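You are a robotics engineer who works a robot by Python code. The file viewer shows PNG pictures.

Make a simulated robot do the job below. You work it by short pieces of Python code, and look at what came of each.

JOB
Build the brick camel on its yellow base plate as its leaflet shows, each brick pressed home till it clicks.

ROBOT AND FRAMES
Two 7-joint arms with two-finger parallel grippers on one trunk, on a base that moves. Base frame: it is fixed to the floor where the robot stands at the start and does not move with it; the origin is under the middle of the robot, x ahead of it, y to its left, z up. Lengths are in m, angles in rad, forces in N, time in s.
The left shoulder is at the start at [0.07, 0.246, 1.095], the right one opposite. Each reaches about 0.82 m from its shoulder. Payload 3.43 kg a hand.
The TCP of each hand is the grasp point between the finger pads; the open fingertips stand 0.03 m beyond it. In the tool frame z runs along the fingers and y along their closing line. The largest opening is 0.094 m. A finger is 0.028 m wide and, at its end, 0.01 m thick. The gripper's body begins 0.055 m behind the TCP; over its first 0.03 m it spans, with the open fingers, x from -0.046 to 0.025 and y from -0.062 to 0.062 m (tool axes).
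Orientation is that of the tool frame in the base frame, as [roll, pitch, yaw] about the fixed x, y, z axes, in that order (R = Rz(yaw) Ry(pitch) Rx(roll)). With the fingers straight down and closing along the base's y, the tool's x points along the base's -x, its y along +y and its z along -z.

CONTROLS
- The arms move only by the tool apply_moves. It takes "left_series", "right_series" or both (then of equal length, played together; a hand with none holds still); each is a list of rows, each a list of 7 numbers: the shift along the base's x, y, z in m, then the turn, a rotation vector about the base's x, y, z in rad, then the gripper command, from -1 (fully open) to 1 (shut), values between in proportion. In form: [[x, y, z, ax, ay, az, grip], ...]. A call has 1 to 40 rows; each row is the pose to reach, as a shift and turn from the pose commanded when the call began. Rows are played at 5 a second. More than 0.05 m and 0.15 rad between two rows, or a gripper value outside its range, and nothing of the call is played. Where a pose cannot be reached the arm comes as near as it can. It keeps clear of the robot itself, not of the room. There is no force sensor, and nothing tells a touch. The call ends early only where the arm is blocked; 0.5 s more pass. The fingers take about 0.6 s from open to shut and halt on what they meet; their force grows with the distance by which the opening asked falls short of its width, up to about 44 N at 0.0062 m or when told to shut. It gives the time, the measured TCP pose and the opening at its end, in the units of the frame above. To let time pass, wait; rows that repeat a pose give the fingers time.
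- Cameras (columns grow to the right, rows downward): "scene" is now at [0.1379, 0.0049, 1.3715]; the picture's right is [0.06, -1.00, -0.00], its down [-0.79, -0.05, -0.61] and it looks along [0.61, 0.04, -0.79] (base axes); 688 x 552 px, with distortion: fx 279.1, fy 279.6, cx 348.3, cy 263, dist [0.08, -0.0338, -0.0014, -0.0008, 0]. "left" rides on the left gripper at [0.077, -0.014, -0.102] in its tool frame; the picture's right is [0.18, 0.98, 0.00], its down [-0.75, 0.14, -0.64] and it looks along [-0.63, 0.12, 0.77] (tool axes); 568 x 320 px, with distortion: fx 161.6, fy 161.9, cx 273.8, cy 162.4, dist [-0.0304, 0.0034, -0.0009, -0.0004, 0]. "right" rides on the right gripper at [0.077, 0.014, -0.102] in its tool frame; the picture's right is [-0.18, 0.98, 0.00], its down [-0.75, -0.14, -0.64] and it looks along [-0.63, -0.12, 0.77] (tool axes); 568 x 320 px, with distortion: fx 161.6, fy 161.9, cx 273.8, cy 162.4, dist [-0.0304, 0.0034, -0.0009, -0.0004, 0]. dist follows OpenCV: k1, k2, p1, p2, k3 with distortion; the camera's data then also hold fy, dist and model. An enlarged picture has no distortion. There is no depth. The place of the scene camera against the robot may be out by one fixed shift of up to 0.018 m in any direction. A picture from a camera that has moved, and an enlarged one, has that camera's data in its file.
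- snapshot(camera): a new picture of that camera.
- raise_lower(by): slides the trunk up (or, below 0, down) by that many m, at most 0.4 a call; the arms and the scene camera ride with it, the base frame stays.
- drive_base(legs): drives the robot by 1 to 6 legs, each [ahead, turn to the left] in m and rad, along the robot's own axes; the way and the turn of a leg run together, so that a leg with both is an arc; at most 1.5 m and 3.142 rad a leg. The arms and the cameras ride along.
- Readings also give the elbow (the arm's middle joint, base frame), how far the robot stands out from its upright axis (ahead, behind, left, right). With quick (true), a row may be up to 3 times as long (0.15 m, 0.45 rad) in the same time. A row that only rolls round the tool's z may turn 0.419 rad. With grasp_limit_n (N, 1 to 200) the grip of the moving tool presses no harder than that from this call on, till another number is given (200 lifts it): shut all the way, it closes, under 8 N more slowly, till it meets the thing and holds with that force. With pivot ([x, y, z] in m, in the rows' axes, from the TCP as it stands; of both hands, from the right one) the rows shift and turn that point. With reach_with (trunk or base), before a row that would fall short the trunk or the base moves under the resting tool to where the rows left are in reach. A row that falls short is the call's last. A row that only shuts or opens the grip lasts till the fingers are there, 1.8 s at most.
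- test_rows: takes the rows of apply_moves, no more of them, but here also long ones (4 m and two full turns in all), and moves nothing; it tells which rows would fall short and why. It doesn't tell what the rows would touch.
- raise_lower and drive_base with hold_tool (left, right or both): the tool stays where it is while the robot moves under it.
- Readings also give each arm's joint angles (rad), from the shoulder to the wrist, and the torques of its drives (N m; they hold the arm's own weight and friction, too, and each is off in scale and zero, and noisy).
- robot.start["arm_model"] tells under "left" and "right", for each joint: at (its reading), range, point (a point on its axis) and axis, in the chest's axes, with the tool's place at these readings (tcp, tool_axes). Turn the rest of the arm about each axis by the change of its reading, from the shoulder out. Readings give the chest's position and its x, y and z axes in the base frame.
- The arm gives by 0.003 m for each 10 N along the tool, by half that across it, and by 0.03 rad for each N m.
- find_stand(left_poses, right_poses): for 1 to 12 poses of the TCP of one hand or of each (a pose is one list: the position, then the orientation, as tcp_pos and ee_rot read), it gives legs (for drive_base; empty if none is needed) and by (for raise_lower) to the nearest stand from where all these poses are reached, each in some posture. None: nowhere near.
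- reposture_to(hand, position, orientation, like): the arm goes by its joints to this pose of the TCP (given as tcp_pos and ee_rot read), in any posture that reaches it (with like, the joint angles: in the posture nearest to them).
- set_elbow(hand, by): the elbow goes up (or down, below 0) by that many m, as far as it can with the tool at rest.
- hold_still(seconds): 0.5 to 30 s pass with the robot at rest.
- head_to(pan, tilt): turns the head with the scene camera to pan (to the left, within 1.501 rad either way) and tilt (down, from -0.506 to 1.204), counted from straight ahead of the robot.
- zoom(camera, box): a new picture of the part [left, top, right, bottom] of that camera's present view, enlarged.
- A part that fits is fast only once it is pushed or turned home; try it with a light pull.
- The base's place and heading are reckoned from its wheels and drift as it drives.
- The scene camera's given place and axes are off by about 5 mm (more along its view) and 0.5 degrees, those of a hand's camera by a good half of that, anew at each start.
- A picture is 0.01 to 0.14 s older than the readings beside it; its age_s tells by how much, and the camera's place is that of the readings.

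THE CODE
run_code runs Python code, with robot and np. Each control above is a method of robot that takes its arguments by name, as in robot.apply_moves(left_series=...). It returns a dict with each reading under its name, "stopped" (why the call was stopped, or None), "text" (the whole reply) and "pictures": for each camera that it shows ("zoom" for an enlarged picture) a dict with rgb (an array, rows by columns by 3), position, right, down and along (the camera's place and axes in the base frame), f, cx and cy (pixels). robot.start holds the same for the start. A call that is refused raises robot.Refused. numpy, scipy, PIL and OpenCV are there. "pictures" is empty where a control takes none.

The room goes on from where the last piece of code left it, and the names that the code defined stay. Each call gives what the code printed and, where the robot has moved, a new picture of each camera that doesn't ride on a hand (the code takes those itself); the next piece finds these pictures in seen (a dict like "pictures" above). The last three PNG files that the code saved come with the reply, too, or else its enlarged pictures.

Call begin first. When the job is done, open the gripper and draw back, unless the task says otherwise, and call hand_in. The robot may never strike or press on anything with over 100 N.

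Request:
begin()

```text
The code runs in /workdir/runs/start0.
time_s: 0.0
left_tcp_pos: [0.4606, 0.1167, 1.085]
left_ee_rot: [3.141, 0.0, -3.141]
left_width: 0.0938
left_joint angles: [2.882, 0.077, 0.426, 1.737, 0.222, -1.426, 0.873]
left_joint torques: [10.76, 2.75, 1.35, -7.31, 0.0, 0.1, -0.03]
left_elbow: [0.1711, 0.2577, 1.3701]
right_tcp_pos: [0.376, -0.1957, 1.0407]
right_ee_rot: [3.141, 0.001, 3.141]
right_width: 0.0941
right_joint angles: [2.735, 0.883, 0.773, 2.199, 1.714, 1.676, -2.677]
right_joint torques: [9.07, -3.96, 6.47, -3.91, 0.07, 0.06, -0.01]
right_elbow: [0.1706, -0.4551, 1.2688]
trunk travel left (down, up): [-0.675, 0.165]
robot x, y, heading: [0.002, -0.0013, 0.0]
stands out: [0.522, 0.272, 0.317, 0.533]
chest position: [-0.0002, -0.0007, 1.0948]
chest axes: [[1.0, 0.0, -0.0001], [0.0, 1.0, 0.0001], [0.0001, -0.0001, 1.0]]
head pan, tilt: [0.058, 0.913]
at 0 s; pictures: scene
```

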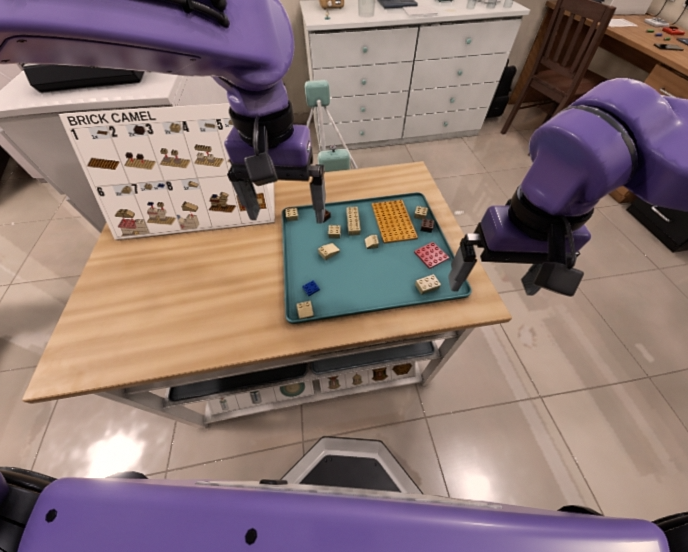

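```python
import numpy as np, cv2, time
from PIL import Image
print(robot.start.keys())
print(robot.start['arm_model'])
r=robot.zoom(camera='scene',box=[50,95,290,250]); p=r['pictures']['zoom']; print(p['rgb'].shape,{k:v for k,v in p.items() if k!='rgb'})
Image.fromarray(p['rgb']).save('a.png')
r=robot.zoom(camera='scene',box=[270,180,480,330]); p=r['pictures']['zoom']
Image.fromarray(p['rgb']).save('b.png')
print(r['text'])
```

```text
dict_keys(['stopped', 'text', 'time_s', 'left_tcp_pos', 'left_ee_rot', 'left_width', 'left_joint angles', 'left_joint torques', 'left_elbow', 'right_tcp_pos', 'right_ee_rot', 'right_width', 'right_joint angles', 'right_joint torques', 'right_elbow', 'trunk travel left (down, up)', 'robot x, y, heading', 'stands out', 'chest position', 'chest axes', 'head pan, tilt', 'pictures', 'arm_model'])
{'left': {'at': [2.88224, 0.07645, 0.42586, 1.7359, 0.22131, -1.42541, 0.87336], 'range': [[-1.15192, 2.96706], [-0.40143, 2.56563], [-2.56563, 2.56563], [0.03491, 2.51327], [-2.86234, 2.86234], [-2.86234, 2.86234], [-3.00197, 3.00197]], 'point': [[0.0699, 0.1772, 0.0001], [0.0699, 0.2464, 0.0001], [0.0921, 0.253, 0.0838], [0.1702, 0.2563, 0.2731], [0.2713, 0.2117, 0.2619], [0.4611, 0.1164, 0.1803], [0.4611, 0.1164, 0.1253]], 'axis': [[0.0, -1.0, 0.0001], [-0.9666, 0.0, 0.2564], [-0.2557, -0.0764, -0.9637], [0.3815, 0.908, -0.1732], [-0.8342, 0.4189, 0.3586], [-0.6639, -0.5561, 0.5], [-0.0003, 0.0, 1.0]], 'slides': [False, False, False, False, False, False, False], 'tcp': [0.4611, 0.1164, -0.0097], 'tool_axes': [[-1.0, 0.0001, -0.0003], [0.0001, 1.0, 0.0], [0.0003, 0.0, -1.0]]}, 'right': {'at': [2.73511, 0.88279, 0.77231, 2.19981, 1.71409, 1.67534, -2.67803], 'range': [[-1.15192, 2.96706], [-0.40143, 2.56563], [-2.56563, 2.56563], [0.03491, 2.51327],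 [-2.86234, 2.86234], [-2.86234, 2.86234], [-3.00197, 3.00197]], 'point': [[0.0699, -0.177, 0.0001], [0.0699, -0.2462, 0.0001], [0.0917, -0.3133, 0.0508], [0.1684, -0.4567, 0.1753], [0.2492, -0.3805, 0.1746], [0.3758, -0.1956, 0.1355], [0.3758, -0.1956, 0.0805]], 'axis': [[0.0, -1.0, 0.0001], [0.9186, 0.0, -0.3953], [0.251, -0.7724, 0.5834], [-0.4223, 0.4549, 0.784], [0.5566, 0.8128, -0.1718], [-0.387, 0.7746, -0.5002], [0.0001, 0.0, -1.0]], 'slides': [False, False, False, False, False, False, False], 'tcp': [0.3758, -0.1956, -0.0545], 'tool_axes': [[-1.0, 0.0002, -0.0001], [0.0002, 1.0, 0.0], [0.0001, 0.0, -1.0]]}}
(548, 688, 3) {'position': array([0.1379, 0.0049, 1.3715]), 'right': array([ 5.750e-02, -9.983e-01, -1.000e-04]), 'down': array([-0.7903, -0.0455, -0.6111]), 'along': array([ 0.6101,  0.0352, -0.7916]), 'f': 843.4, 'cx': 859.1, 'cy': 538.3, 'age_s': 0.047}
3.31 times; it has an f, cx and cy of its own
at 0 s; pictures: a.png, b.png
```

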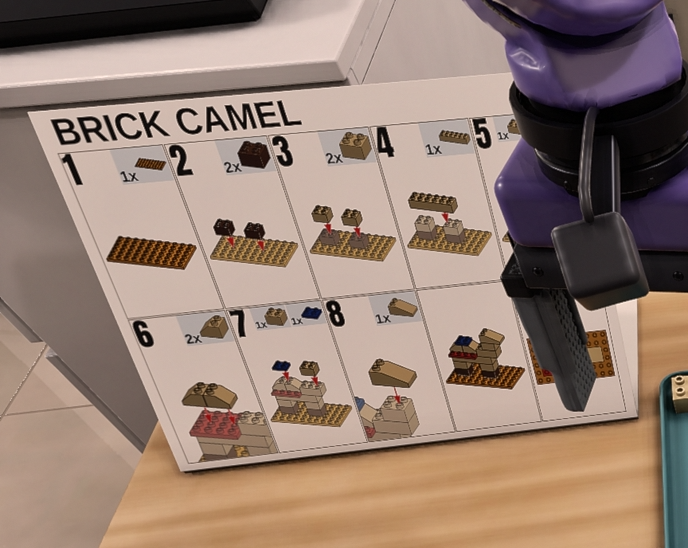

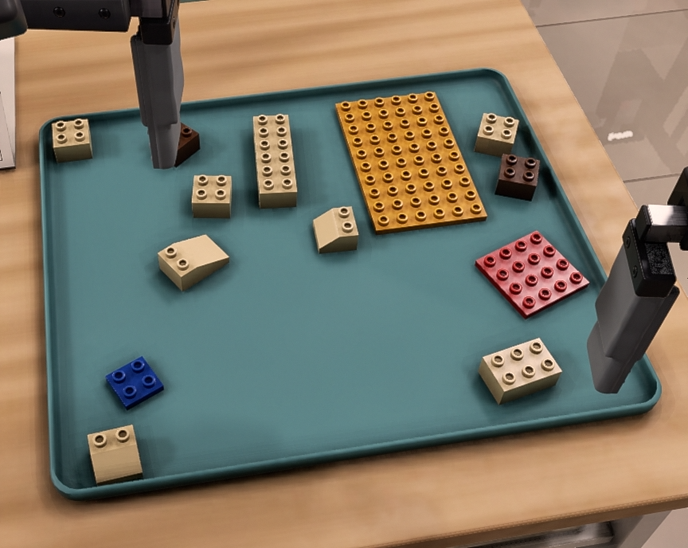

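```python
from scipy.spatial.transform import Rotation as Rot
S={'last':robot.start}
grip={'left':-1.0,'right':-1.0}
def upd(r):
    if 'left_tcp_pos' in r: S['last']=r
    return r
def pose(h,r=None):
    r=r or S['last']
    return np.array(r[h+'_tcp_pos'],float), Rot.from_euler('xyz',r[h+'_ee_rot'])
cmd={h:pose(h) for h in ('left','right')}
def rows_to(h,p,R=None,g=None,step=0.04,astep=0.12,nmin=1):
    p0,R0=cmd[h]
    p=np.array(p,float); R=R0 if R is None else R
    d=p-p0; rv=(R*R0.inv()).as_rotvec()
    n=max(nmin,int(np.ceil(np.linalg.norm(d)/step)),int(np.ceil(np.linalg.norm(rv)/astep)))
    g=grip[h] if g is None else g
    return [list(d*i/n)+list(rv*i/n)+[g] for i in range(1,n+1)]
def move(h,p,R=None,g=None,step=0.04,astep=0.12,hold=0,nmin=1,verbose=True,**kw):
    rows=rows_to(h,p,R,g,step,astep,nmin)
    rows+= [rows[-1]]*hold
    assert len(rows)<=40,len(rows)
    rows=[[float(x) for x in r] for r in rows]
    r=upd(robot.apply_moves(**{h+'_series':rows},**kw))
    grip[h]=rows[-1][6]
    cmd[h]=(np.array(p,float), cmd[h][1] if R is None else R)
    pm,Rm=pose(h)
    if verbose or r['stopped']: print(h,'at',pm,np.round(r[h+'_ee_rot'],3),'w',r[h+'_width'],'err mm',np.round((pm-cmd[h][0])*1000,1),'stopped',r['stopped'])
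    return r
def Rdown(yaw=0.0):
    # fingers straight down, yaw=0: closing along y, tool x along -x
    return Rot.from_euler('z',yaw)*Rot.from_matrix(np.diag([-1.,1,-1]))
def save(p,name):
    Image.fromarray(p['rgb'] if isinstance(p,dict) else p).save(name)
def zoom(cam,box,name=None):
    r=robot.zoom(camera=cam,box=[float(b) for b in box]); p=r['pictures']['zoom']
    if name: save(p,name)
    return p
def snap(cam,name=None):
    r=robot.snapshot(camera=cam); p=r['pictures'][cam]
    if name: save(p,name)
    return p
r=move('left',[0.27,0.42,1.12])
print(r['text'])
zoom('scene',[55,105,175,200],'a.png');zoom('scene',[160,100,280,195],'b.png');zoom('scene',[170,160,285,250],'c.png')
```

```text
left at [0.3172 0.3451 1.1104] [-3.137  0.004  3.142] w 0.0938 err mm [ 47.2 -74.9  -9.6] stopped None
time_s: 2.0
left_tcp_pos: [0.3172, 0.3451, 1.1104]
left_ee_rot: [-3.137, 0.004, 3.142]
left_width: 0.0938
left_joint angles: [2.981, 1.515, 0.845, 2.213, 0.215, -2.852, 2.084]
left_joint torques: [5.3, -9.13, 5.75, -3.16, 0.05, 0.1, -0.02]
left_elbow: [0.0968, 0.5344, 1.1306]
left hand out of reach, approached as far as the arm can: row 7 (row 7: joint 1, 6 at its end (1 is at the shoulder); short by 0.008 m and 0.0 rad)
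right_tcp_pos: [0.3764, -0.1961, 1.0404]
right_ee_rot: [3.14, 0.001, 3.141]
right_width: 0.0941
right_joint angles: [2.733, 0.883, 0.771, 2.201, 1.714, 1.674, -2.677]
right_joint torques: [9.23, -4.61, 6.46, -4.02, 0.04, 0.07, -0.04]
right_elbow: [0.1706, -0.4551, 1.2688]
left joints allow a turn about the tool's z of: [5.061, -0.873]
trunk travel left (down, up): [-0.675, 0.165]
robot x, y, heading: [0.002, -0.0013, 0.0]
stands out: [0.432, 0.272, 0.602, 0.534]
chest position: [0.0001, -0.001, 1.0953]
chest axes: [[1.0, 0.0, -0.0004], [0.0, 1.0, 0.0004], [0.0004, -0.0004, 1.0]]
head pan, tilt: [0.058, 0.913]
at 2 s; pictures: scene, a.png, b.png, c.png
```

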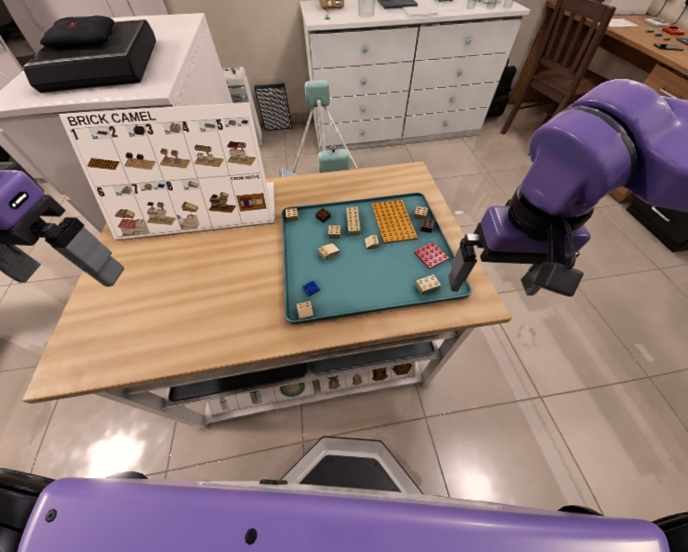

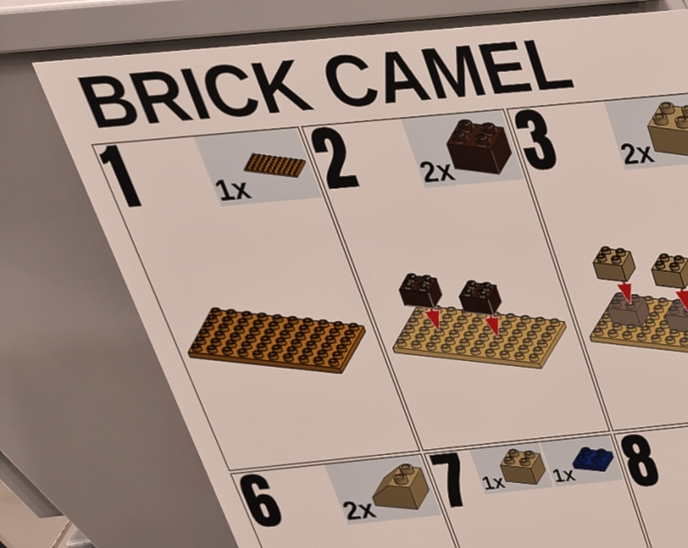

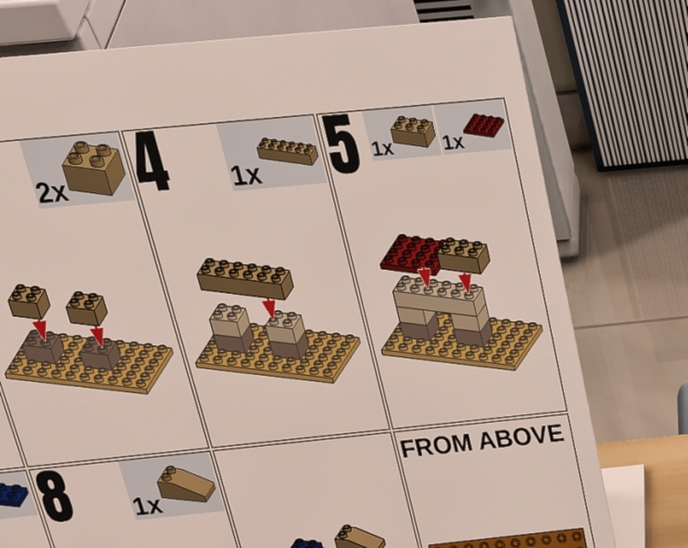

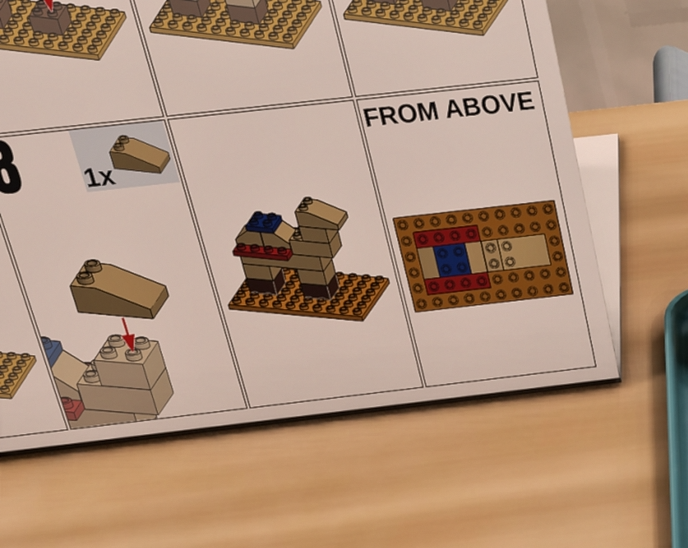

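```python
cmd['left']=pose('left')
L=snap('left','a.png');R_=snap('right','b.png')
print({k:v for k,v in L.items() if k!='rgb'});print({k:v for k,v in R_.items() if k!='rgb'})
zoom('scene',[95,165,210,250],'c.png')
print({k:v for k,v in seen['scene'].items() if k!='rgb'})
```

```text
{'position': array([0.239 , 0.3312, 1.2117]), 'right': array([-0.1847,  0.9828, -0.0026]), 'down': array([0.7519, 0.1429, 0.6436]), 'along': array([ 0.6329,  0.117 , -0.7654]), 'f': 161.6, 'cx': 273.8, 'cy': 162.4, 'fy': 161.9, 'dist': array([-0.0304,  0.0034, -0.0009, -0.0004,  0.    ]), 'model': 'radial', 'age_s': 0.046}
{'position': array([ 0.2983, -0.1802,  1.1412]), 'right': array([0.1851, 0.9827, 0.0018]), 'down': array([ 0.7532, -0.143 ,  0.642 ]), 'along': array([ 0.6311, -0.1174, -0.7667]), 'f': 161.6, 'cx': 273.8, 'cy': 162.4, 'fy': 161.9, 'dist': array([-0.0304,  0.0034, -0.0009, -0.0004,  0.    ]), 'model': 'radial', 'age_s': 0.046}
{'position': array([0.1383, 0.0045, 1.372 ]), 'right': array([ 5.750e-02, -9.983e-01, -4.000e-04]), 'down': array([-0.7904, -0.0452, -0.6109]), 'along': array([ 0.6099,  0.0355, -0.7917]), 'f': 279.1, 'cx': 348.3, 'cy': 263.0, 'fy': 279.6, 'dist': array([ 0.08  , -0.0338, -0.0014, -0.0008,  0.    ]), 'model': 'radial', 'age_s': 0.04}
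at 2 s; pictures: a.png, b.png, c.png
```

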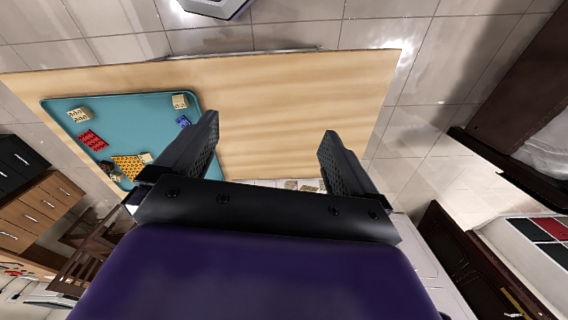

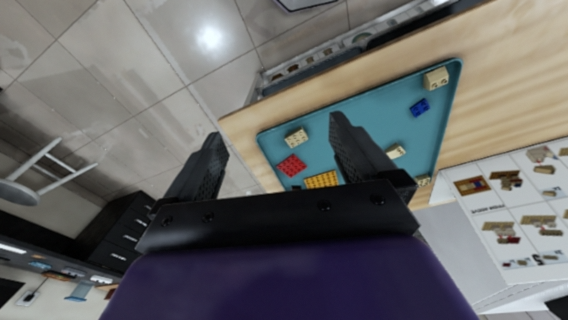

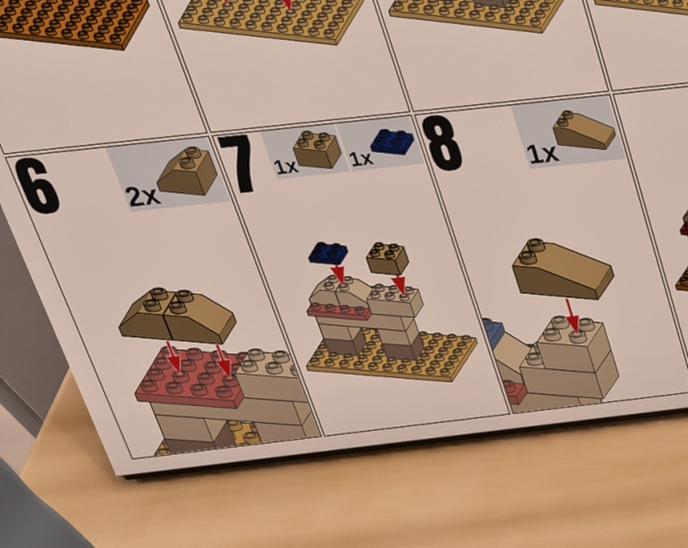

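```python
def Kof(p):
    return np.array([[p['f'],0,p['cx']],[0,p.get('fy',p['f']),p['cy']],[0,0,1.]]), np.array(p.get('dist',np.zeros(5)),float)
def Rc(p):
    M=np.stack([p['right'],p['down'],p['along']],1); u,s,vt=np.linalg.svd(M); return u@vt
def ray(p,uv):
    K,d=Kof(p)
    x=cv2.undistortPointsIter(np.array(uv,float).reshape(-1,1,2),K,d,None,None,(cv2.TERM_CRITERIA_COUNT|cv2.TERM_CRITERIA_EPS,50,1e-9)).reshape(-1,2)
    v=np.c_[x,np.ones(len(x))]@Rc(p).T
    return v/np.linalg.norm(v,axis=1)[:,None]
def onz(p,uv,z):
    v=ray(p,uv); o=np.array(p['position'])
    return (o+v*((z-o[2])/v[:,2])[:,None]).squeeze()
def proj(p,X):
    K,d=Kof(p); X=np.array(X,float).reshape(-1,3)
    Xc=(X-p['position'])@Rc(p)
    return cv2.projectPoints(Xc,np.zeros(3),np.zeros(3),K,d)[0].reshape(-1,2)
def tri(obs):
    A=np.zeros((3,3));b=np.zeros(3);LL=[]
    for p,uv in obs:
        v=ray(p,uv)[0];M=np.eye(3)-np.outer(v,v);A+=M;b+=M@p['position'];LL.append((M,p['position']))
    X=np.linalg.solve(A,b)
    return X,[round(1000*np.linalg.norm(M@(X-o)),1) for M,o in LL]
sc=seen['scene']
print(tri([(sc,(511,319)),(R_,(217,120))]))
print(tri([(sc,(23,400)),(L,(402,49))]))
print(tri([(sc,(311,288)),(R_,(420,108)),(L,(183,121))]))
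print(tri([(sc,(432,255)),(R_,(291,166)),(L,(94,141))]))
print(tri([(sc,(305,309)),(R_,(436,79)),(L,(179,101))]))
```

```text
(array([ 0.41774636, -0.31260061,  0.84417248]), [np.float64(4.1), np.float64(4.1)])
(array([0.22397018, 0.59192498, 0.81370761]), [np.float64(5.5), np.float64(5.5)])
(array([0.48970788, 0.11578352, 0.79690323]), [np.float64(8.4), np.float64(1.3), np.float64(7.1)])
(array([ 0.61698258, -0.18897511,  0.78752848]), [np.float64(8.8), np.float64(3.8), np.float64(5.1)])
(array([0.42860286, 0.11942119, 0.8051088 ]), [np.float64(8.3), np.float64(2.0), np.float64(6.4)])
at 2 s; pictures: none, as the robot has not moved
```

```python
for uv in [(425,384),(205,424),(320,438),(380,440)]:
    print(uv,onz(sc,uv,0.0),onz(sc,uv,0.15))
for n,uv in dict(tNR=(511,319),tNL=(23,400),tFR=(424,162),trNL=(287,322),trNR=(470,295),trFR=(422,193),trFL=(281,207),plate=(394,220),lfL=(114,239),lfR=(274,221)).items():
    print(n,onz(sc,uv,0.78))
def zc(cam,c,w,name=None,up=1):
    asp=552/688 if cam=='scene' else 320/568
    p=zoom(cam,[c[0]-w/2,c[1]-w*asp/2,c[0]+w/2,c[1]+w*asp/2])
    if name:
        im=p['rgb']
        if up!=1: im=cv2.resize(im,None,fx=up,fy=up,interpolation=cv2.INTER_CUBIC)
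        save(im,name)
    return p
zc('scene',(252,201),48,'a.png',1.4);zc('scene',(222,202),48,'b.png',1.4);zc('scene',(240,152),48,'c.png',1.4)
```

```text
(425, 384) [ 0.5147501  -0.32658801  0.        ] [ 0.47359302 -0.29039034  0.15      ]
(205, 424) [0.30829366 0.61739441 0.        ] [0.28970835 0.550387   0.15      ]
(320, 438) [0.2804843  0.12970335 0.        ] [0.26493937 0.11601494 0.15      ]
(380, 440) [ 0.28776124 -0.11691841  0.        ] [ 0.27142072 -0.10364381  0.15      ]
tNR [ 0.45482632 -0.34771174  0.78      ]
tNL [0.23364317 0.62260859 0.78      ]
tFR [ 1.07209602 -0.21738448  0.78      ]
trNL [0.41610242 0.16136497 0.78      ]
trNR [ 0.51311648 -0.27005135  0.78      ]
trFR [ 0.89683933 -0.19368262  0.78      ]
trFL [0.80334292 0.25453502 0.78      ]
plate [ 0.7659346  -0.09761965  0.78      ]
lfL [0.63977406 0.67910732 0.78      ]
lfR [0.74026783 0.26291567 0.78      ]
at 2 s; pictures: a.png, b.png, c.png
```

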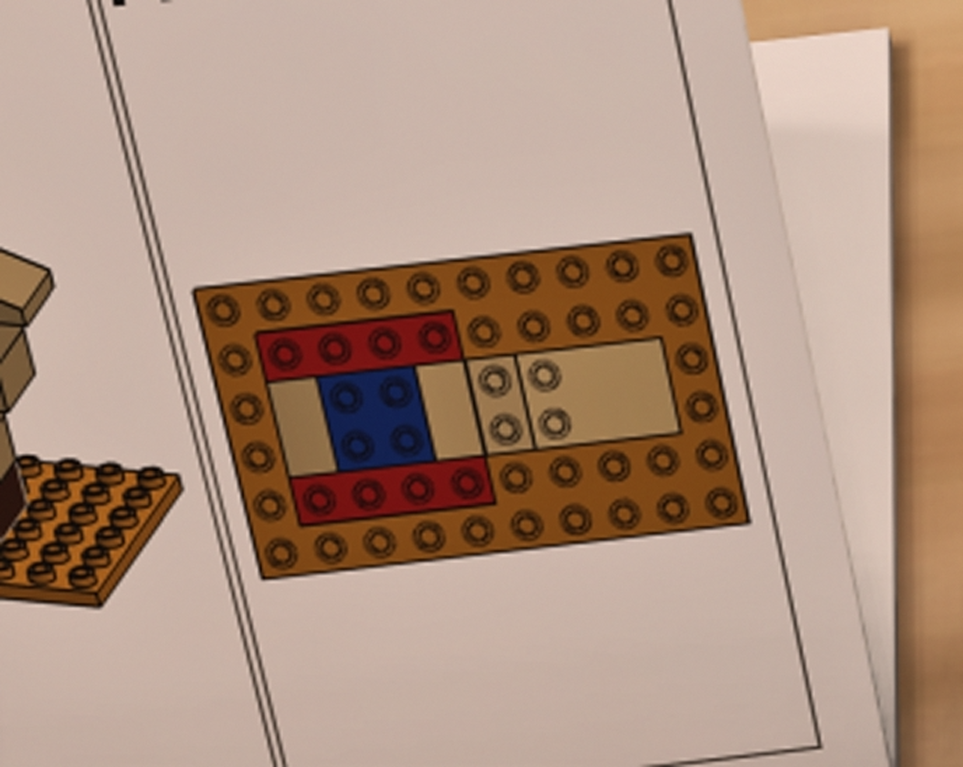

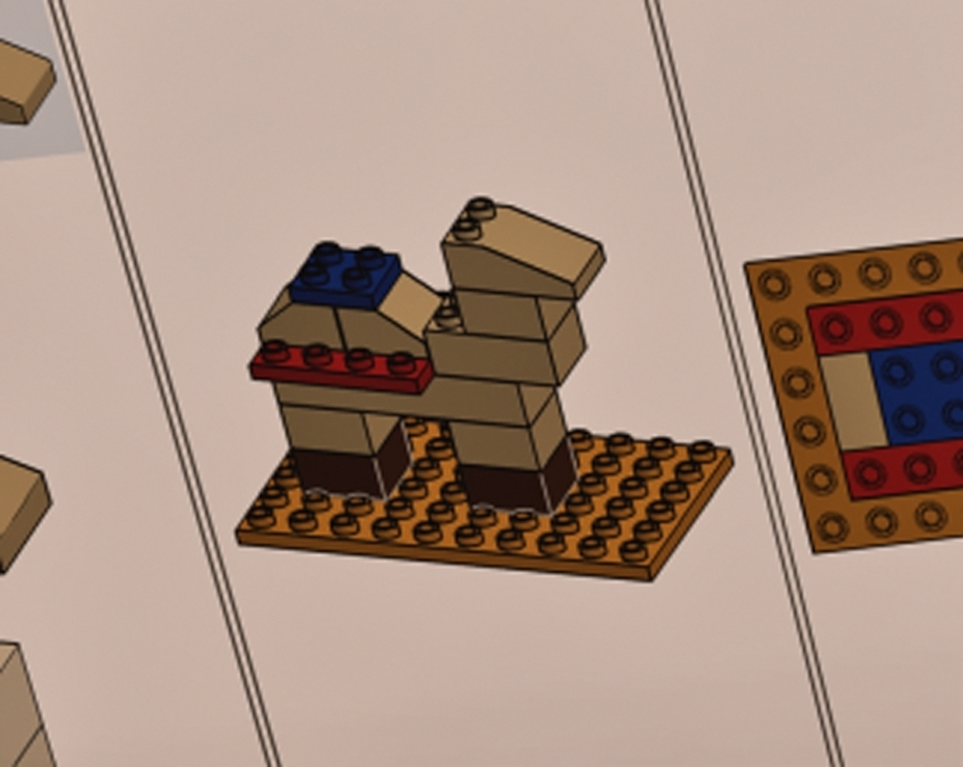

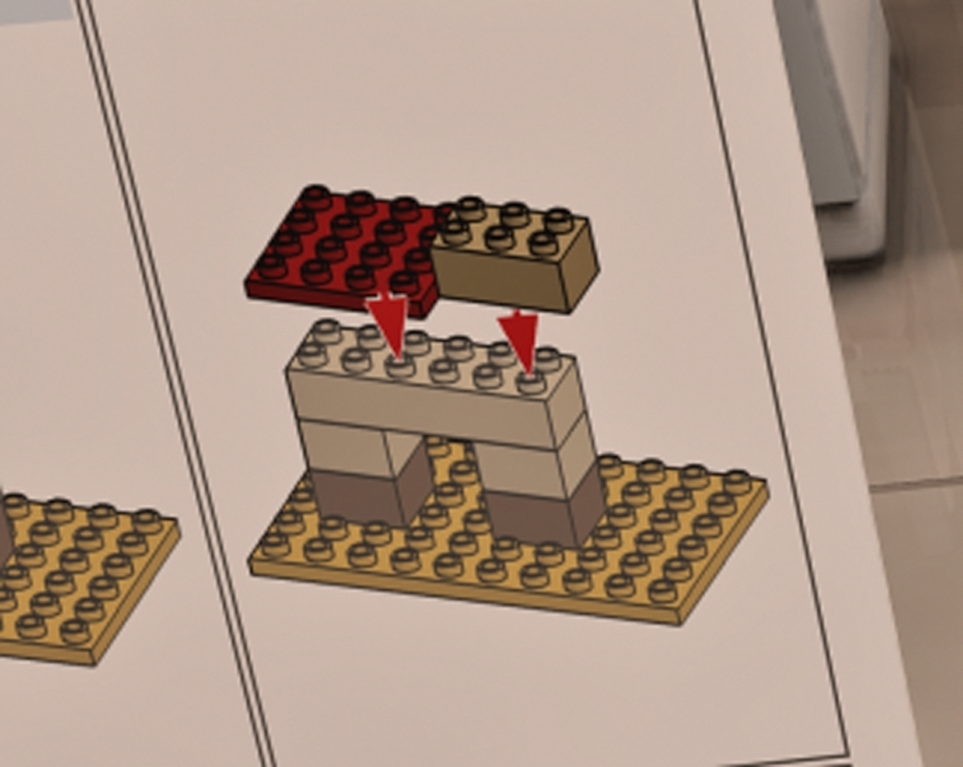

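```python
zc('scene',(138,160),44,'a.png',1.4);zc('scene',(174,157),44,'b.png',1.4);zc('scene',(160,210),48,'c.png',1.4)
```

```text
at 2 s; pictures: a.png, b.png, c.png
```

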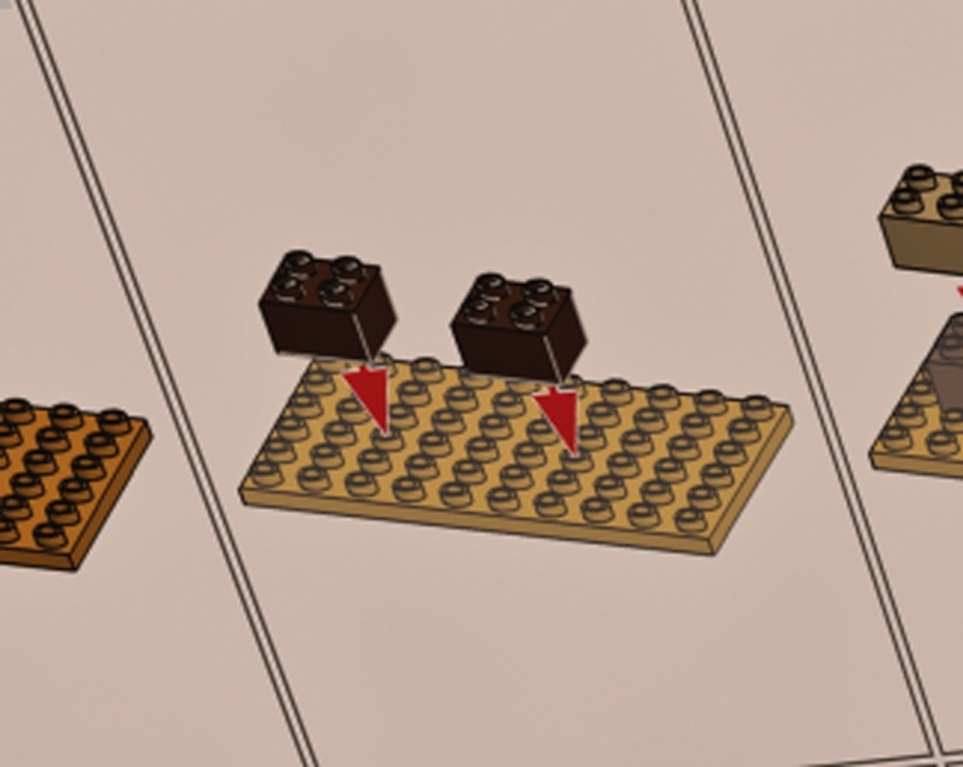

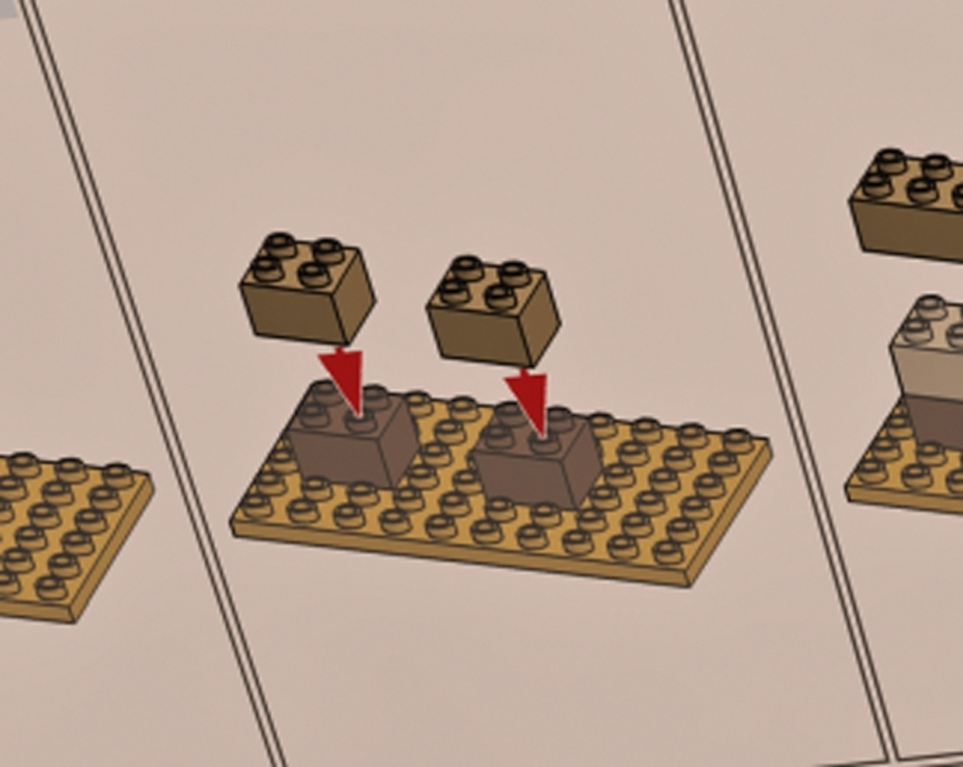

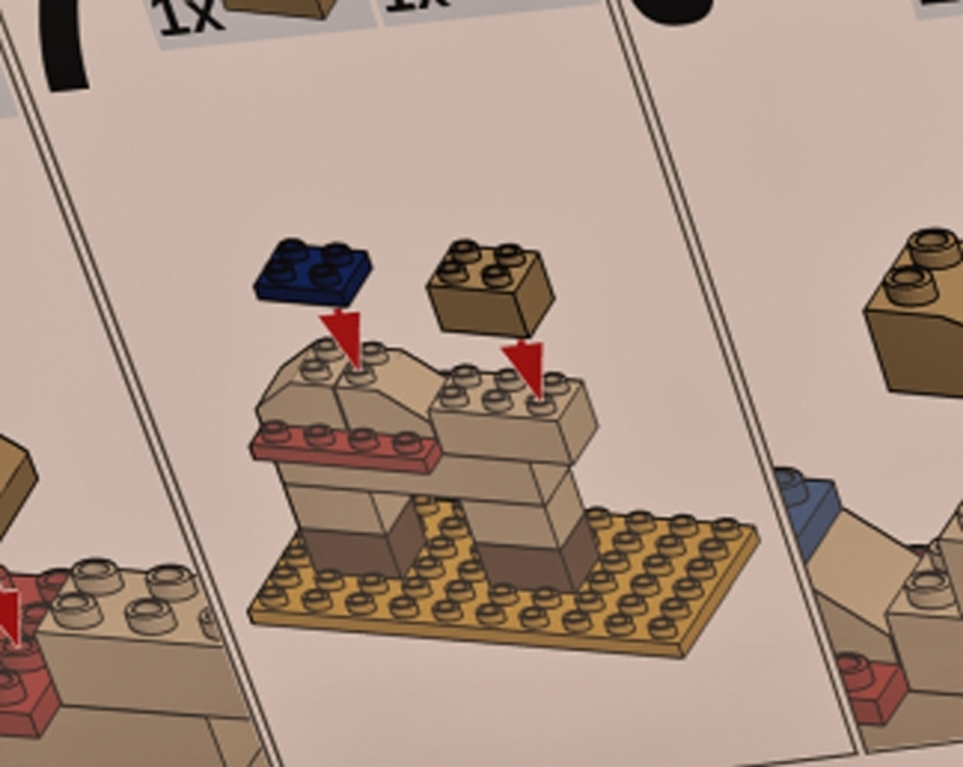

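```python
r=upd(robot.head_to(pan=0.0,tilt=1.2)); p=r['pictures'].get('scene') or snap('scene')
zoom('scene',[180,170,520,440],'a.png')
pl=[[0.81,-0.09,0.83,np.pi,0,np.pi+0.2],[0.72,-0.11,0.83,np.pi,0,np.pi+0.2],[0.77,0.22,0.83,np.pi,0,np.pi+0.2],[0.45,0.12,0.83,np.pi,0,np.pi+0.2]]
print(robot.find_stand(left_poses=pl)['text'])
print(robot.find_stand(right_poses=pl)['text'])
```

```text
legs: [[0.0, -0.785], [0.2121, 0.0], [0.0, -0.262]]
by: 0.1
legs: [[0.075, 0.0], [0.0, 1.047]]
by: -0.2
at 3 s; pictures: scene, a.png
```

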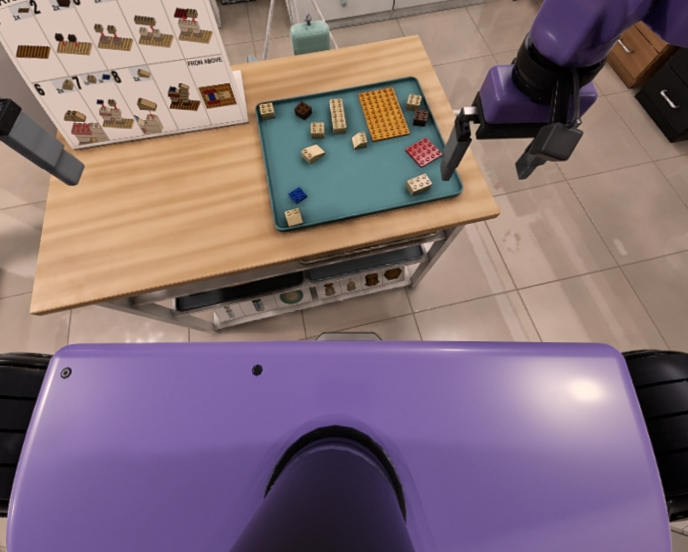

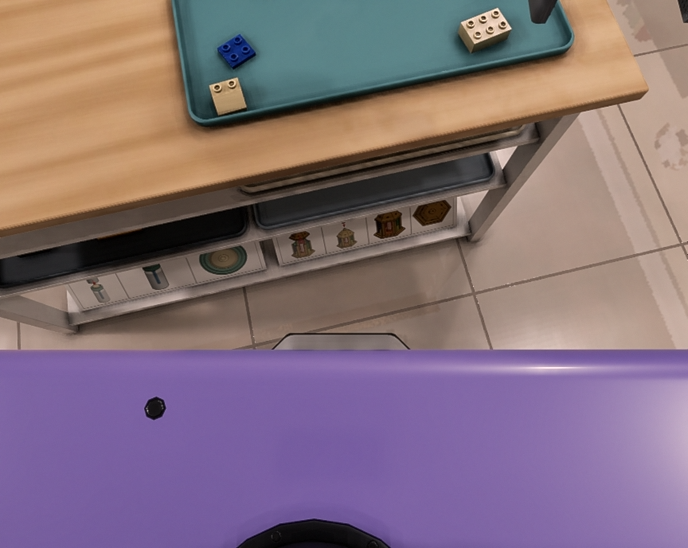

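```python
r=upd(robot.head_to(pan=0.0,tilt=0.85))
sc=snap('scene')
def ortho(p,c,half,z,res=0.0005,yaw=0.0):
    # picture: up = +x (turned by yaw), left = +y
    n=int(2*half[0]/res);m=int(2*half[1]/res)
    a=half[0]-(np.arange(n)+.5)*res; b=half[1]-(np.arange(m)+.5)*res
    A,B=np.meshgrid(a,b,indexing='ij')
    X=c[0]+A*np.cos(yaw)-B*np.sin(yaw);Y=c[1]+A*np.sin(yaw)+B*np.cos(yaw)
    P=np.stack([X,Y,np.full_like(X,z)],-1).reshape(-1,3)
    Xc=(P-p['position'])@Rc(p); K,d=Kof(p)
    x=Xc[:,0]/Xc[:,2];y=Xc[:,1]/Xc[:,2];r2=x*x+y*y
    f=1+d[0]*r2+d[1]*r2*r2+d[4]*r2**3
    xd=x*f+2*d[2]*x*y+d[3]*(r2+2*x*x);yd=y*f+d[2]*(r2+2*y*y)+2*d[3]*x*y
    u=(K[0,0]*xd+K[0,2]).reshape(n,m).astype(np.float32);v=(K[1,1]*yd+K[1,2]).reshape(n,m).astype(np.float32)
    return cv2.remap(p['rgb'],u,v,cv2.INTER_CUBIC)
c=proj(sc,[0.66,-0.01,0.79])[0];print(c)
z=zc('scene',c+[0,5],215)
save(ortho(z,(0.66,-0.01),(0.25,0.28),0.80,0.0005),'a.png')
R_=snap('right');L=snap('left')
save(ortho(sc,(0.2,0.0),(0.6,0.8),0.0,0.002),'b.png')
```

```text
[351.54928326 262.99622675]
at 4 s; pictures: scene, a.png, b.png
```

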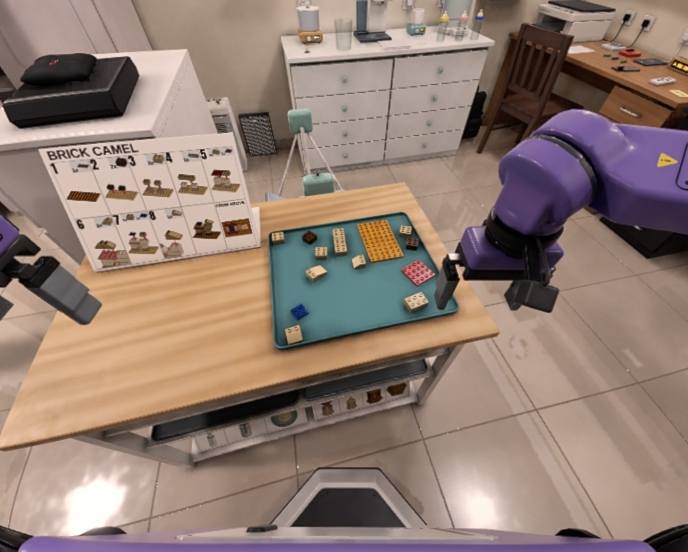

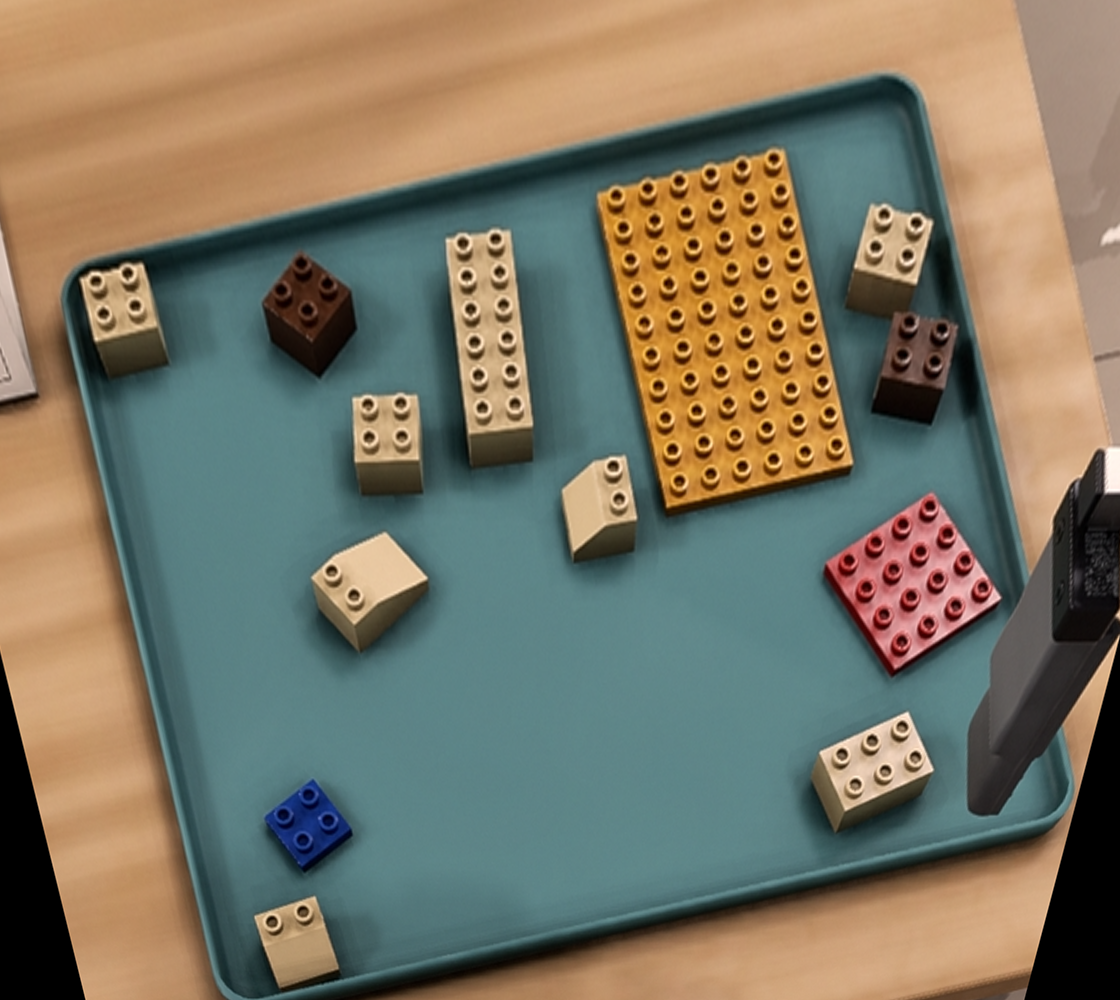

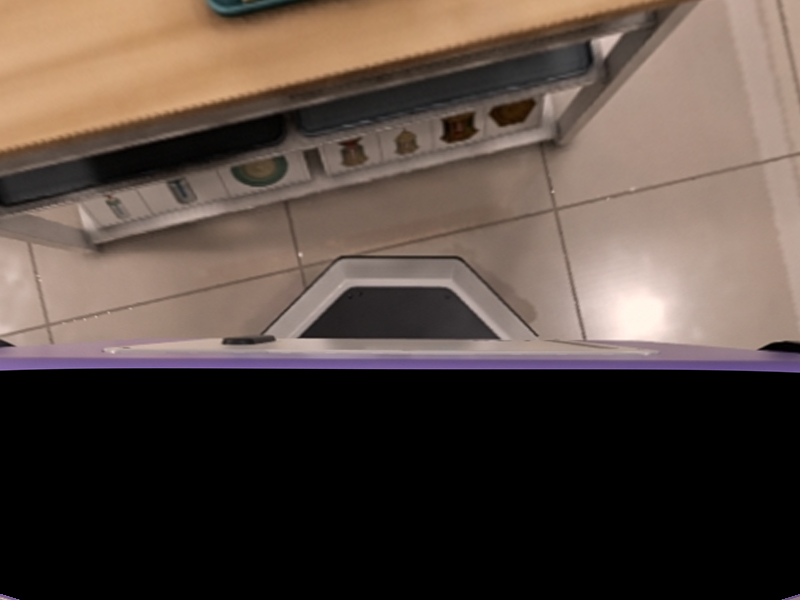

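```python
from scipy.optimize import least_squares
AM=robot.start['arm_model']
def fk(h,q):
    m=AM[h];T=np.eye(4);pts=[]
    for i in range(7):
        a=np.array(m['axis'][i]);a/=np.linalg.norm(a);p=np.array(m['point'][i])
        Rm=Rot.from_rotvec(a*(q[i]-m['at'][i])).as_matrix()
        Ti=np.eye(4);Ti[:3,:3]=Rm;Ti[:3,3]=p-Rm@p
        pts.append(T[:3,:3]@p+T[:3,3]);T=T@Ti
    return T[:3,:3]@m['tcp']+T[:3,3],T[:3,:3]@np.array(m['tool_axes']).T,pts
def ik(h,p,R,q0):
    rg=np.array(AM[h]['range']);mid=rg.mean(1);hw=(rg[:,1]-rg[:,0])/2
    def f(q):
        pp,RR,_=fk(h,q)
        return np.r_[(pp-p)*100,Rot.from_matrix(RR@R.T).as_rotvec()*30,0.05*((q-mid)/hw)**3,0.01*(q-q0)]
    s=least_squares(f,np.clip(q0,rg[:,0]+1e-3,rg[:,1]-1e-3),bounds=(rg[:,0],rg[:,1]),max_nfev=60)
    return s.x,np.linalg.norm(s.fun[:6])*10,np.min(np.minimum(s.x-rg[:,0],rg[:,1]-s.x))
def px2xy(u,v): return np.array([0.66+0.25-v*0.0005,-0.01+0.28-u*0.0005])
parts0={'tanFL':(px2xy(122,312),0.2),'brownL':(px2xy(310,305),0.8),'tanM':(px2xy(388,435),0.02),'b26':(px2xy(490,340),0.11),'slA':(px2xy(598,503),0.17),'tanR':(px2xy(893,250),-0.2),'brownR':(px2xy(917,357),-0.2),'red':(px2xy(914,577),0.57),'b23':(px2xy(875,768),-1.13),'head':(px2xy(370,585),-0.95),'blue':(px2xy(307,820),0.7),'slB':(px2xy(297,937),0.3),'plate':(px2xy(727,322),0.216)}
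for k,v in parts0.items(): print(k,v)
q0=np.array(AM['left']['at'])
def evalstand(bx,by,hd,cz,h='left',verb=False):
    Rb=Rot.from_euler('z',hd).as_matrix();out=[]
    for k in ['plate','tanFL','tanR','b23','slB','head']:
        xy,yaw=parts0[k]
        for z in (0.825,0.96):
            p=Rb.T@(np.r_[xy,z]-[bx,by,cz]);R=Rb.T@Rdown(yaw).as_matrix()
            q,e,m=ik(h,p,R,q0);out.append((e,m))
            if verb: print(k,z,np.round(q,2),round(e,1),round(m,2),'elbow',np.round(Rb@fk(h,q)[2][3]+[bx,by,cz],2))
    out=np.array(out);return out[:,0].max(),out[:,1].min()
for st in [(0.15,-0.2,0.0),(0.16,-0.25,-0.3),(0.15,-0.2,-0.4),(0.15,-0.2,-0.6),(0.13,-0.12,-0.56)]:
    for cz in (0.95,1.03,1.1):
        print(st,cz,np.round(evalstand(*st,cz),2))
```

```text
tanFL (array([0.754, 0.209]), 0.2)
brownL (array([0.7575, 0.115 ]), 0.8)
tanM (array([0.6925, 0.076 ]), 0.02)
b26 (array([0.74 , 0.025]), 0.11)
slA (array([ 0.6585, -0.029 ]), 0.17)
tanR (array([ 0.785 , -0.1765]), -0.2)
brownR (array([ 0.7315, -0.1885]), -0.2)
red (array([ 0.6215, -0.187 ]), 0.57)
b23 (array([ 0.526 , -0.1675]), -1.13)
head (array([0.6175, 0.085 ]), -0.95)
blue (array([0.5   , 0.1165]), 0.7)
slB (array([0.4415, 0.1215]), 0.3)
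plate (array([ 0.749 , -0.0935]), 0.216)
(0.15, -0.2, 0.0) 0.95 [10.87  0.  ]
(0.15, -0.2, 0.0) 1.03 [15.46  0.  ]
(0.15, -0.2, 0.0) 1.1 [11.55  0.  ]
(0.16, -0.25, -0.3) 0.95 [40.21  0.  ]
(0.16, -0.25, -0.3) 1.03 [34.45  0.  ]
(0.16, -0.25, -0.3) 1.1 [30.26  0.  ]
(0.15, -0.2, -0.4) 0.95 [53.75  0.  ]
(0.15, -0.2, -0.4) 1.03 [61.8  0. ]
(0.15, -0.2, -0.4) 1.1 [57.32  0.  ]
(0.15, -0.2, -0.6) 0.95 [66.22  0.  ]
(0.15, -0.2, -0.6) 1.03 [57.7  0. ]
(0.15, -0.2, -0.6) 1.1 [53.25  0.  ]
(0.13, -0.12, -0.56) 0.95 [85.65  0.  ]
(0.13, -0.12, -0.56) 1.03 [94.55  0.  ]
(0.13, -0.12, -0.56) 1.1 [89.75  0.  ]
at 4 s; pictures: none, as the robot has not moved
```

```python
evalstand(0.15,-0.2,0.0,1.03,verb=True)
rg=np.array(AM['left']['range'])
rng=np.random.default_rng(0)
t=time.time()
for st in [(0.15,-0.2,0.0,1.05),(0.15,-0.2,-0.4,1.05),(0.15,-0.2,-0.4,1.2)]:
  bx,by,hd,cz=st;Rb=Rot.from_euler('z',hd).as_matrix()
  for k in ['plate','slB']:
    xy,yaw=parts0[k];p=Rb.T@(np.r_[xy,0.85]-[bx,by,cz]);R=Rb.T@Rdown(yaw).as_matrix()
    sol=[]
    for i in range(14):
        q,e,m=ik('left',p,R,rng.uniform(rg[:,0],rg[:,1]))
        if e<0.5: sol.append((round(m,2),np.round(q,2),np.round(Rb@fk('left',q)[2][3]+[bx,by,cz],2)))
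    print(st,k);[print('  ',s) for s in sorted(sol,key=lambda s:-s[0])[:6]]
print(time.time()-t)
```

```text
plate 0.825 [ 2.14  0.02  0.46  1.21 -0.13 -1.21  1.05] 0.0 0.42 elbow [0.48 0.04 1.16]
plate 0.96 [ 2.34  0.02  0.49  1.12  0.08 -1.55  1.12] 0.0 0.42 elbow [0.45 0.04 1.21]
tanFL 0.825 [ 2.16  0.53  0.25  1.14 -0.21 -1.28  0.53] 0.0 0.8 elbow [0.45 0.19 1.15]
tanFL 0.96 [ 2.35  0.52  0.3   1.04 -0.1  -1.65  0.67] 0.0 0.62 elbow [0.42 0.18 1.19]
tanR 0.825 [ 1.83 -0.13  0.77  0.69 -0.28 -1.55  0.84] 0.0 0.27 elbow [ 0.5  -0.01  1.08]
tanR 0.96 [ 1.97 -0.17  0.83  0.5  -0.06 -1.93  0.95] 0.0 0.23 elbow [ 0.49 -0.03  1.12]
b23 0.825 [ 2.34  0.22  0.85  2.06 -0.71 -1.03  0.49] 0.0 0.45 elbow [0.44 0.09 1.22]
b23 0.96 [ 2.64  0.29  0.92  1.99 -0.26 -1.34  0.36] 0.0 0.33 elbow [0.37 0.11 1.27]
slB 0.825 [ 2.93  0.03 -0.32  2.51  0.21 -0.52  0.04] 15.5 0.0 elbow [0.31 0.07 1.31]
slB 0.96 [ 2.    1.69  1.64  2.48 -0.25 -2.45  2.1 ] 0.0 0.04 elbow [0.21 0.34 1.03]
head 0.825 [ 2.53  0.69  0.31  1.95 -0.7  -1.09 -0.05] 0.0 0.44 elbow [0.37 0.22 1.2 ]
head 0.96 [ 2.63  0.9   0.63  1.88 -0.5  -1.69  0.2 ] 0.0 0.33 elbow [0.33 0.26 1.19]
(0.15, -0.2, 0.0, 1.05) plate
   (np.float64(0.76), array([ 1.77,  0.36,  1.22,  1.21, -0.8 , -1.66,  1.51]), array([0.5 , 0.12, 1.09]))
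   (np.float64(0.67), array([ 1.93,  0.27,  0.93,  1.21, -0.6 , -1.47,  1.37]), array([0.49, 0.1 , 1.14]))
   (np.float64(0.64), array([ 1.97,  0.24,  0.86,  1.21, -0.54, -1.42,  1.33]), array([0.49, 0.09, 1.14]))
   (np.float64(0.57), array([ 2.05,  0.17,  0.71,  1.21, -0.4 , -1.34,  1.23]), array([0.49, 0.08, 1.16]))
   (np.float64(0.37), array([ 1.74,  0.37,  1.27,  1.21,  1.3 ,  1.68, -2.64]), array([0.5 , 0.12, 1.09]))
   (np.float64(0.37), array([ 2.  ,  0.22,  0.81,  1.21,  1.85,  1.39, -2.64]), array([0.49, 0.09, 1.15]))
(0.15, -0.2, 0.0, 1.05) slB
(0.15, -0.2, -0.4, 1.05) plate
   (np.float64(0.77), array([ 1.75,  1.13,  1.33,  1.74, -0.96, -1.78,  1.77]), array([0.54, 0.17, 1.07]))
   (np.float64(0.77), array([ 1.85,  1.11,  1.21,  1.74, -0.94, -1.73,  1.75]), array([0.54, 0.17, 1.08]))
   (np.float64(0.64), array([ 1.25,  1.12,  1.93,  1.74, -1.01, -2.05,  1.9 ]), array([0.54, 0.17, 1.01]))
   (np.float64(0.61), array([ 2.28,  0.94,  0.63,  1.74,  1.53,  1.42, -2.39]), array([0.54, 0.14, 1.15]))
   (np.float64(0.53), array([ 2.43,  0.75,  0.36,  1.74, -0.65, -1.21,  1.39]), array([0.53, 0.11, 1.2 ]))
   (np.float64(0.53), array([ 1.79,  1.12,  1.28,  1.74,  1.1 ,  1.76, -2.47]), array([0.54, 0.17, 1.07]))
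(0.15, -0.2, -0.4, 1.05) slB
(0.15, -0.2, -0.4, 1.2) plate
   (np.float64(0.9), array([ 1.6 ,  1.  ,  1.08,  1.61, -1.21, -1.3 ,  1.58]), array([0.56, 0.14, 1.19]))
   (np.float64(0.9), array([ 2.05,  0.62,  0.32,  1.61, -0.79, -0.81,  1.28]), array([0.58, 0.06, 1.29]))
   (np.float64(0.9), array([ 1.31,  1.05,  1.46,  1.61, -1.3 , -1.47,  1.63]), array([0.55, 0.15, 1.15]))
   (np.float64(0.9), array([ 2.06,  0.6 ,  0.29,  1.61, -0.75, -0.78,  1.25]), array([0.58, 0.05, 1.29]))
   (np.float64(0.77), array([ 1.97,  0.76,  0.5 ,  1.61,  1.68,  0.95, -2.24]), array([0.58, 0.09, 1.26]))
   (np.float64(0.77), array([ 2.11,  0.37,  0.07,  1.61, -0.34, -0.62,  0.93]), array([ 0.58, -0.  ,  1.31]))
(0.15, -0.2, -0.4, 1.2) slB
4.886301517486572
at 4 s; pictures: none, as the robot has not moved
```

```python
r=upd(robot.head_to(pan=-1.2,tilt=0.9)); sc=snap('scene')
save(ortho(sc,(0.2,-0.6),(0.8,0.8),0.0,0.002),'a.png')
```

```text
at 6 s; pictures: scene, a.png
```

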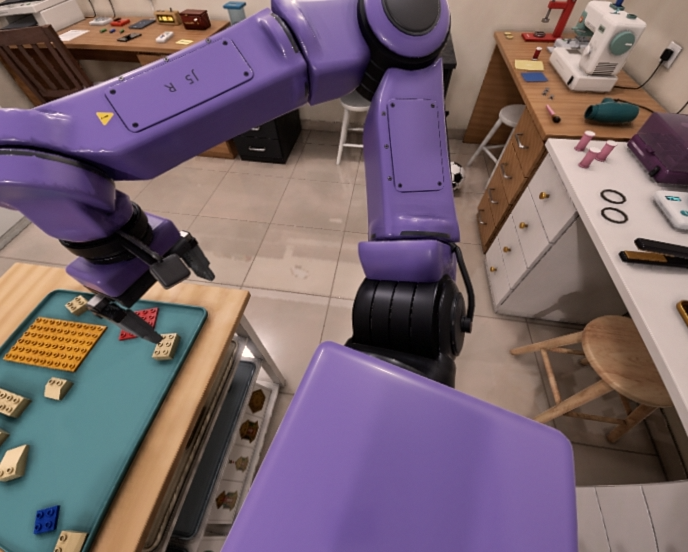

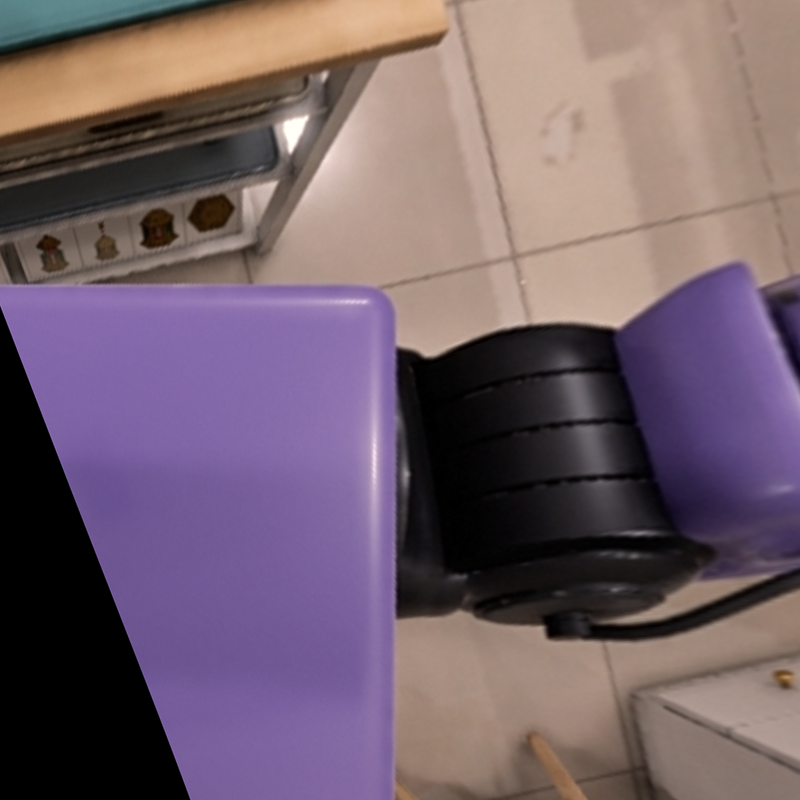

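```python
upd(robot.head_to(pan=0.0,tilt=0.9))
r=upd(robot.drive_base(legs=[[0,-0.96],[0.245,0],[0,0.96]]));print(r['text'])
for h in cmd: cmd[h]=pose(h)
```

```text
time_s: 14.9
left_tcp_pos: [0.4604, 0.1375, 1.1102]
left_ee_rot: [3.141, -0.001, 3.127]
left_width: 0.0938
left_joint angles: [2.979, 1.511, 0.843, 2.211, 0.215, -2.852, 2.084]
left_joint torques: [5.19, -9.36, 5.79, -2.73, 0.01, 0.09, -0.04]
left_elbow: [0.2396, 0.3301, 1.1304]
right_tcp_pos: [0.5113, -0.4039, 1.0404]
right_ee_rot: [3.141, -0.002, 3.128]
right_width: 0.0941
right_joint angles: [2.733, 0.883, 0.771, 2.199, 1.714, 1.676, -2.679]
right_joint torques: [9.92, -3.45, 6.48, -3.8, 0.04, 0.08, 0.01]
right_elbow: [0.2994, -0.6592, 1.2667]
trunk travel left (down, up): [-0.676, 0.164]
robot x, y, heading: [0.1393, -0.203, -0.013]
stands out: [0.432, 0.272, 0.602, 0.533]
chest position: [0.1383, -0.2027, 1.0945]
chest axes: [[0.9999, -0.0142, -0.0001], [0.0142, 0.9999, 0.0002], [0.0001, -0.0002, 1.0]]
head pan, tilt: [0.0, 0.902]
at 15 s; pictures: scene
```

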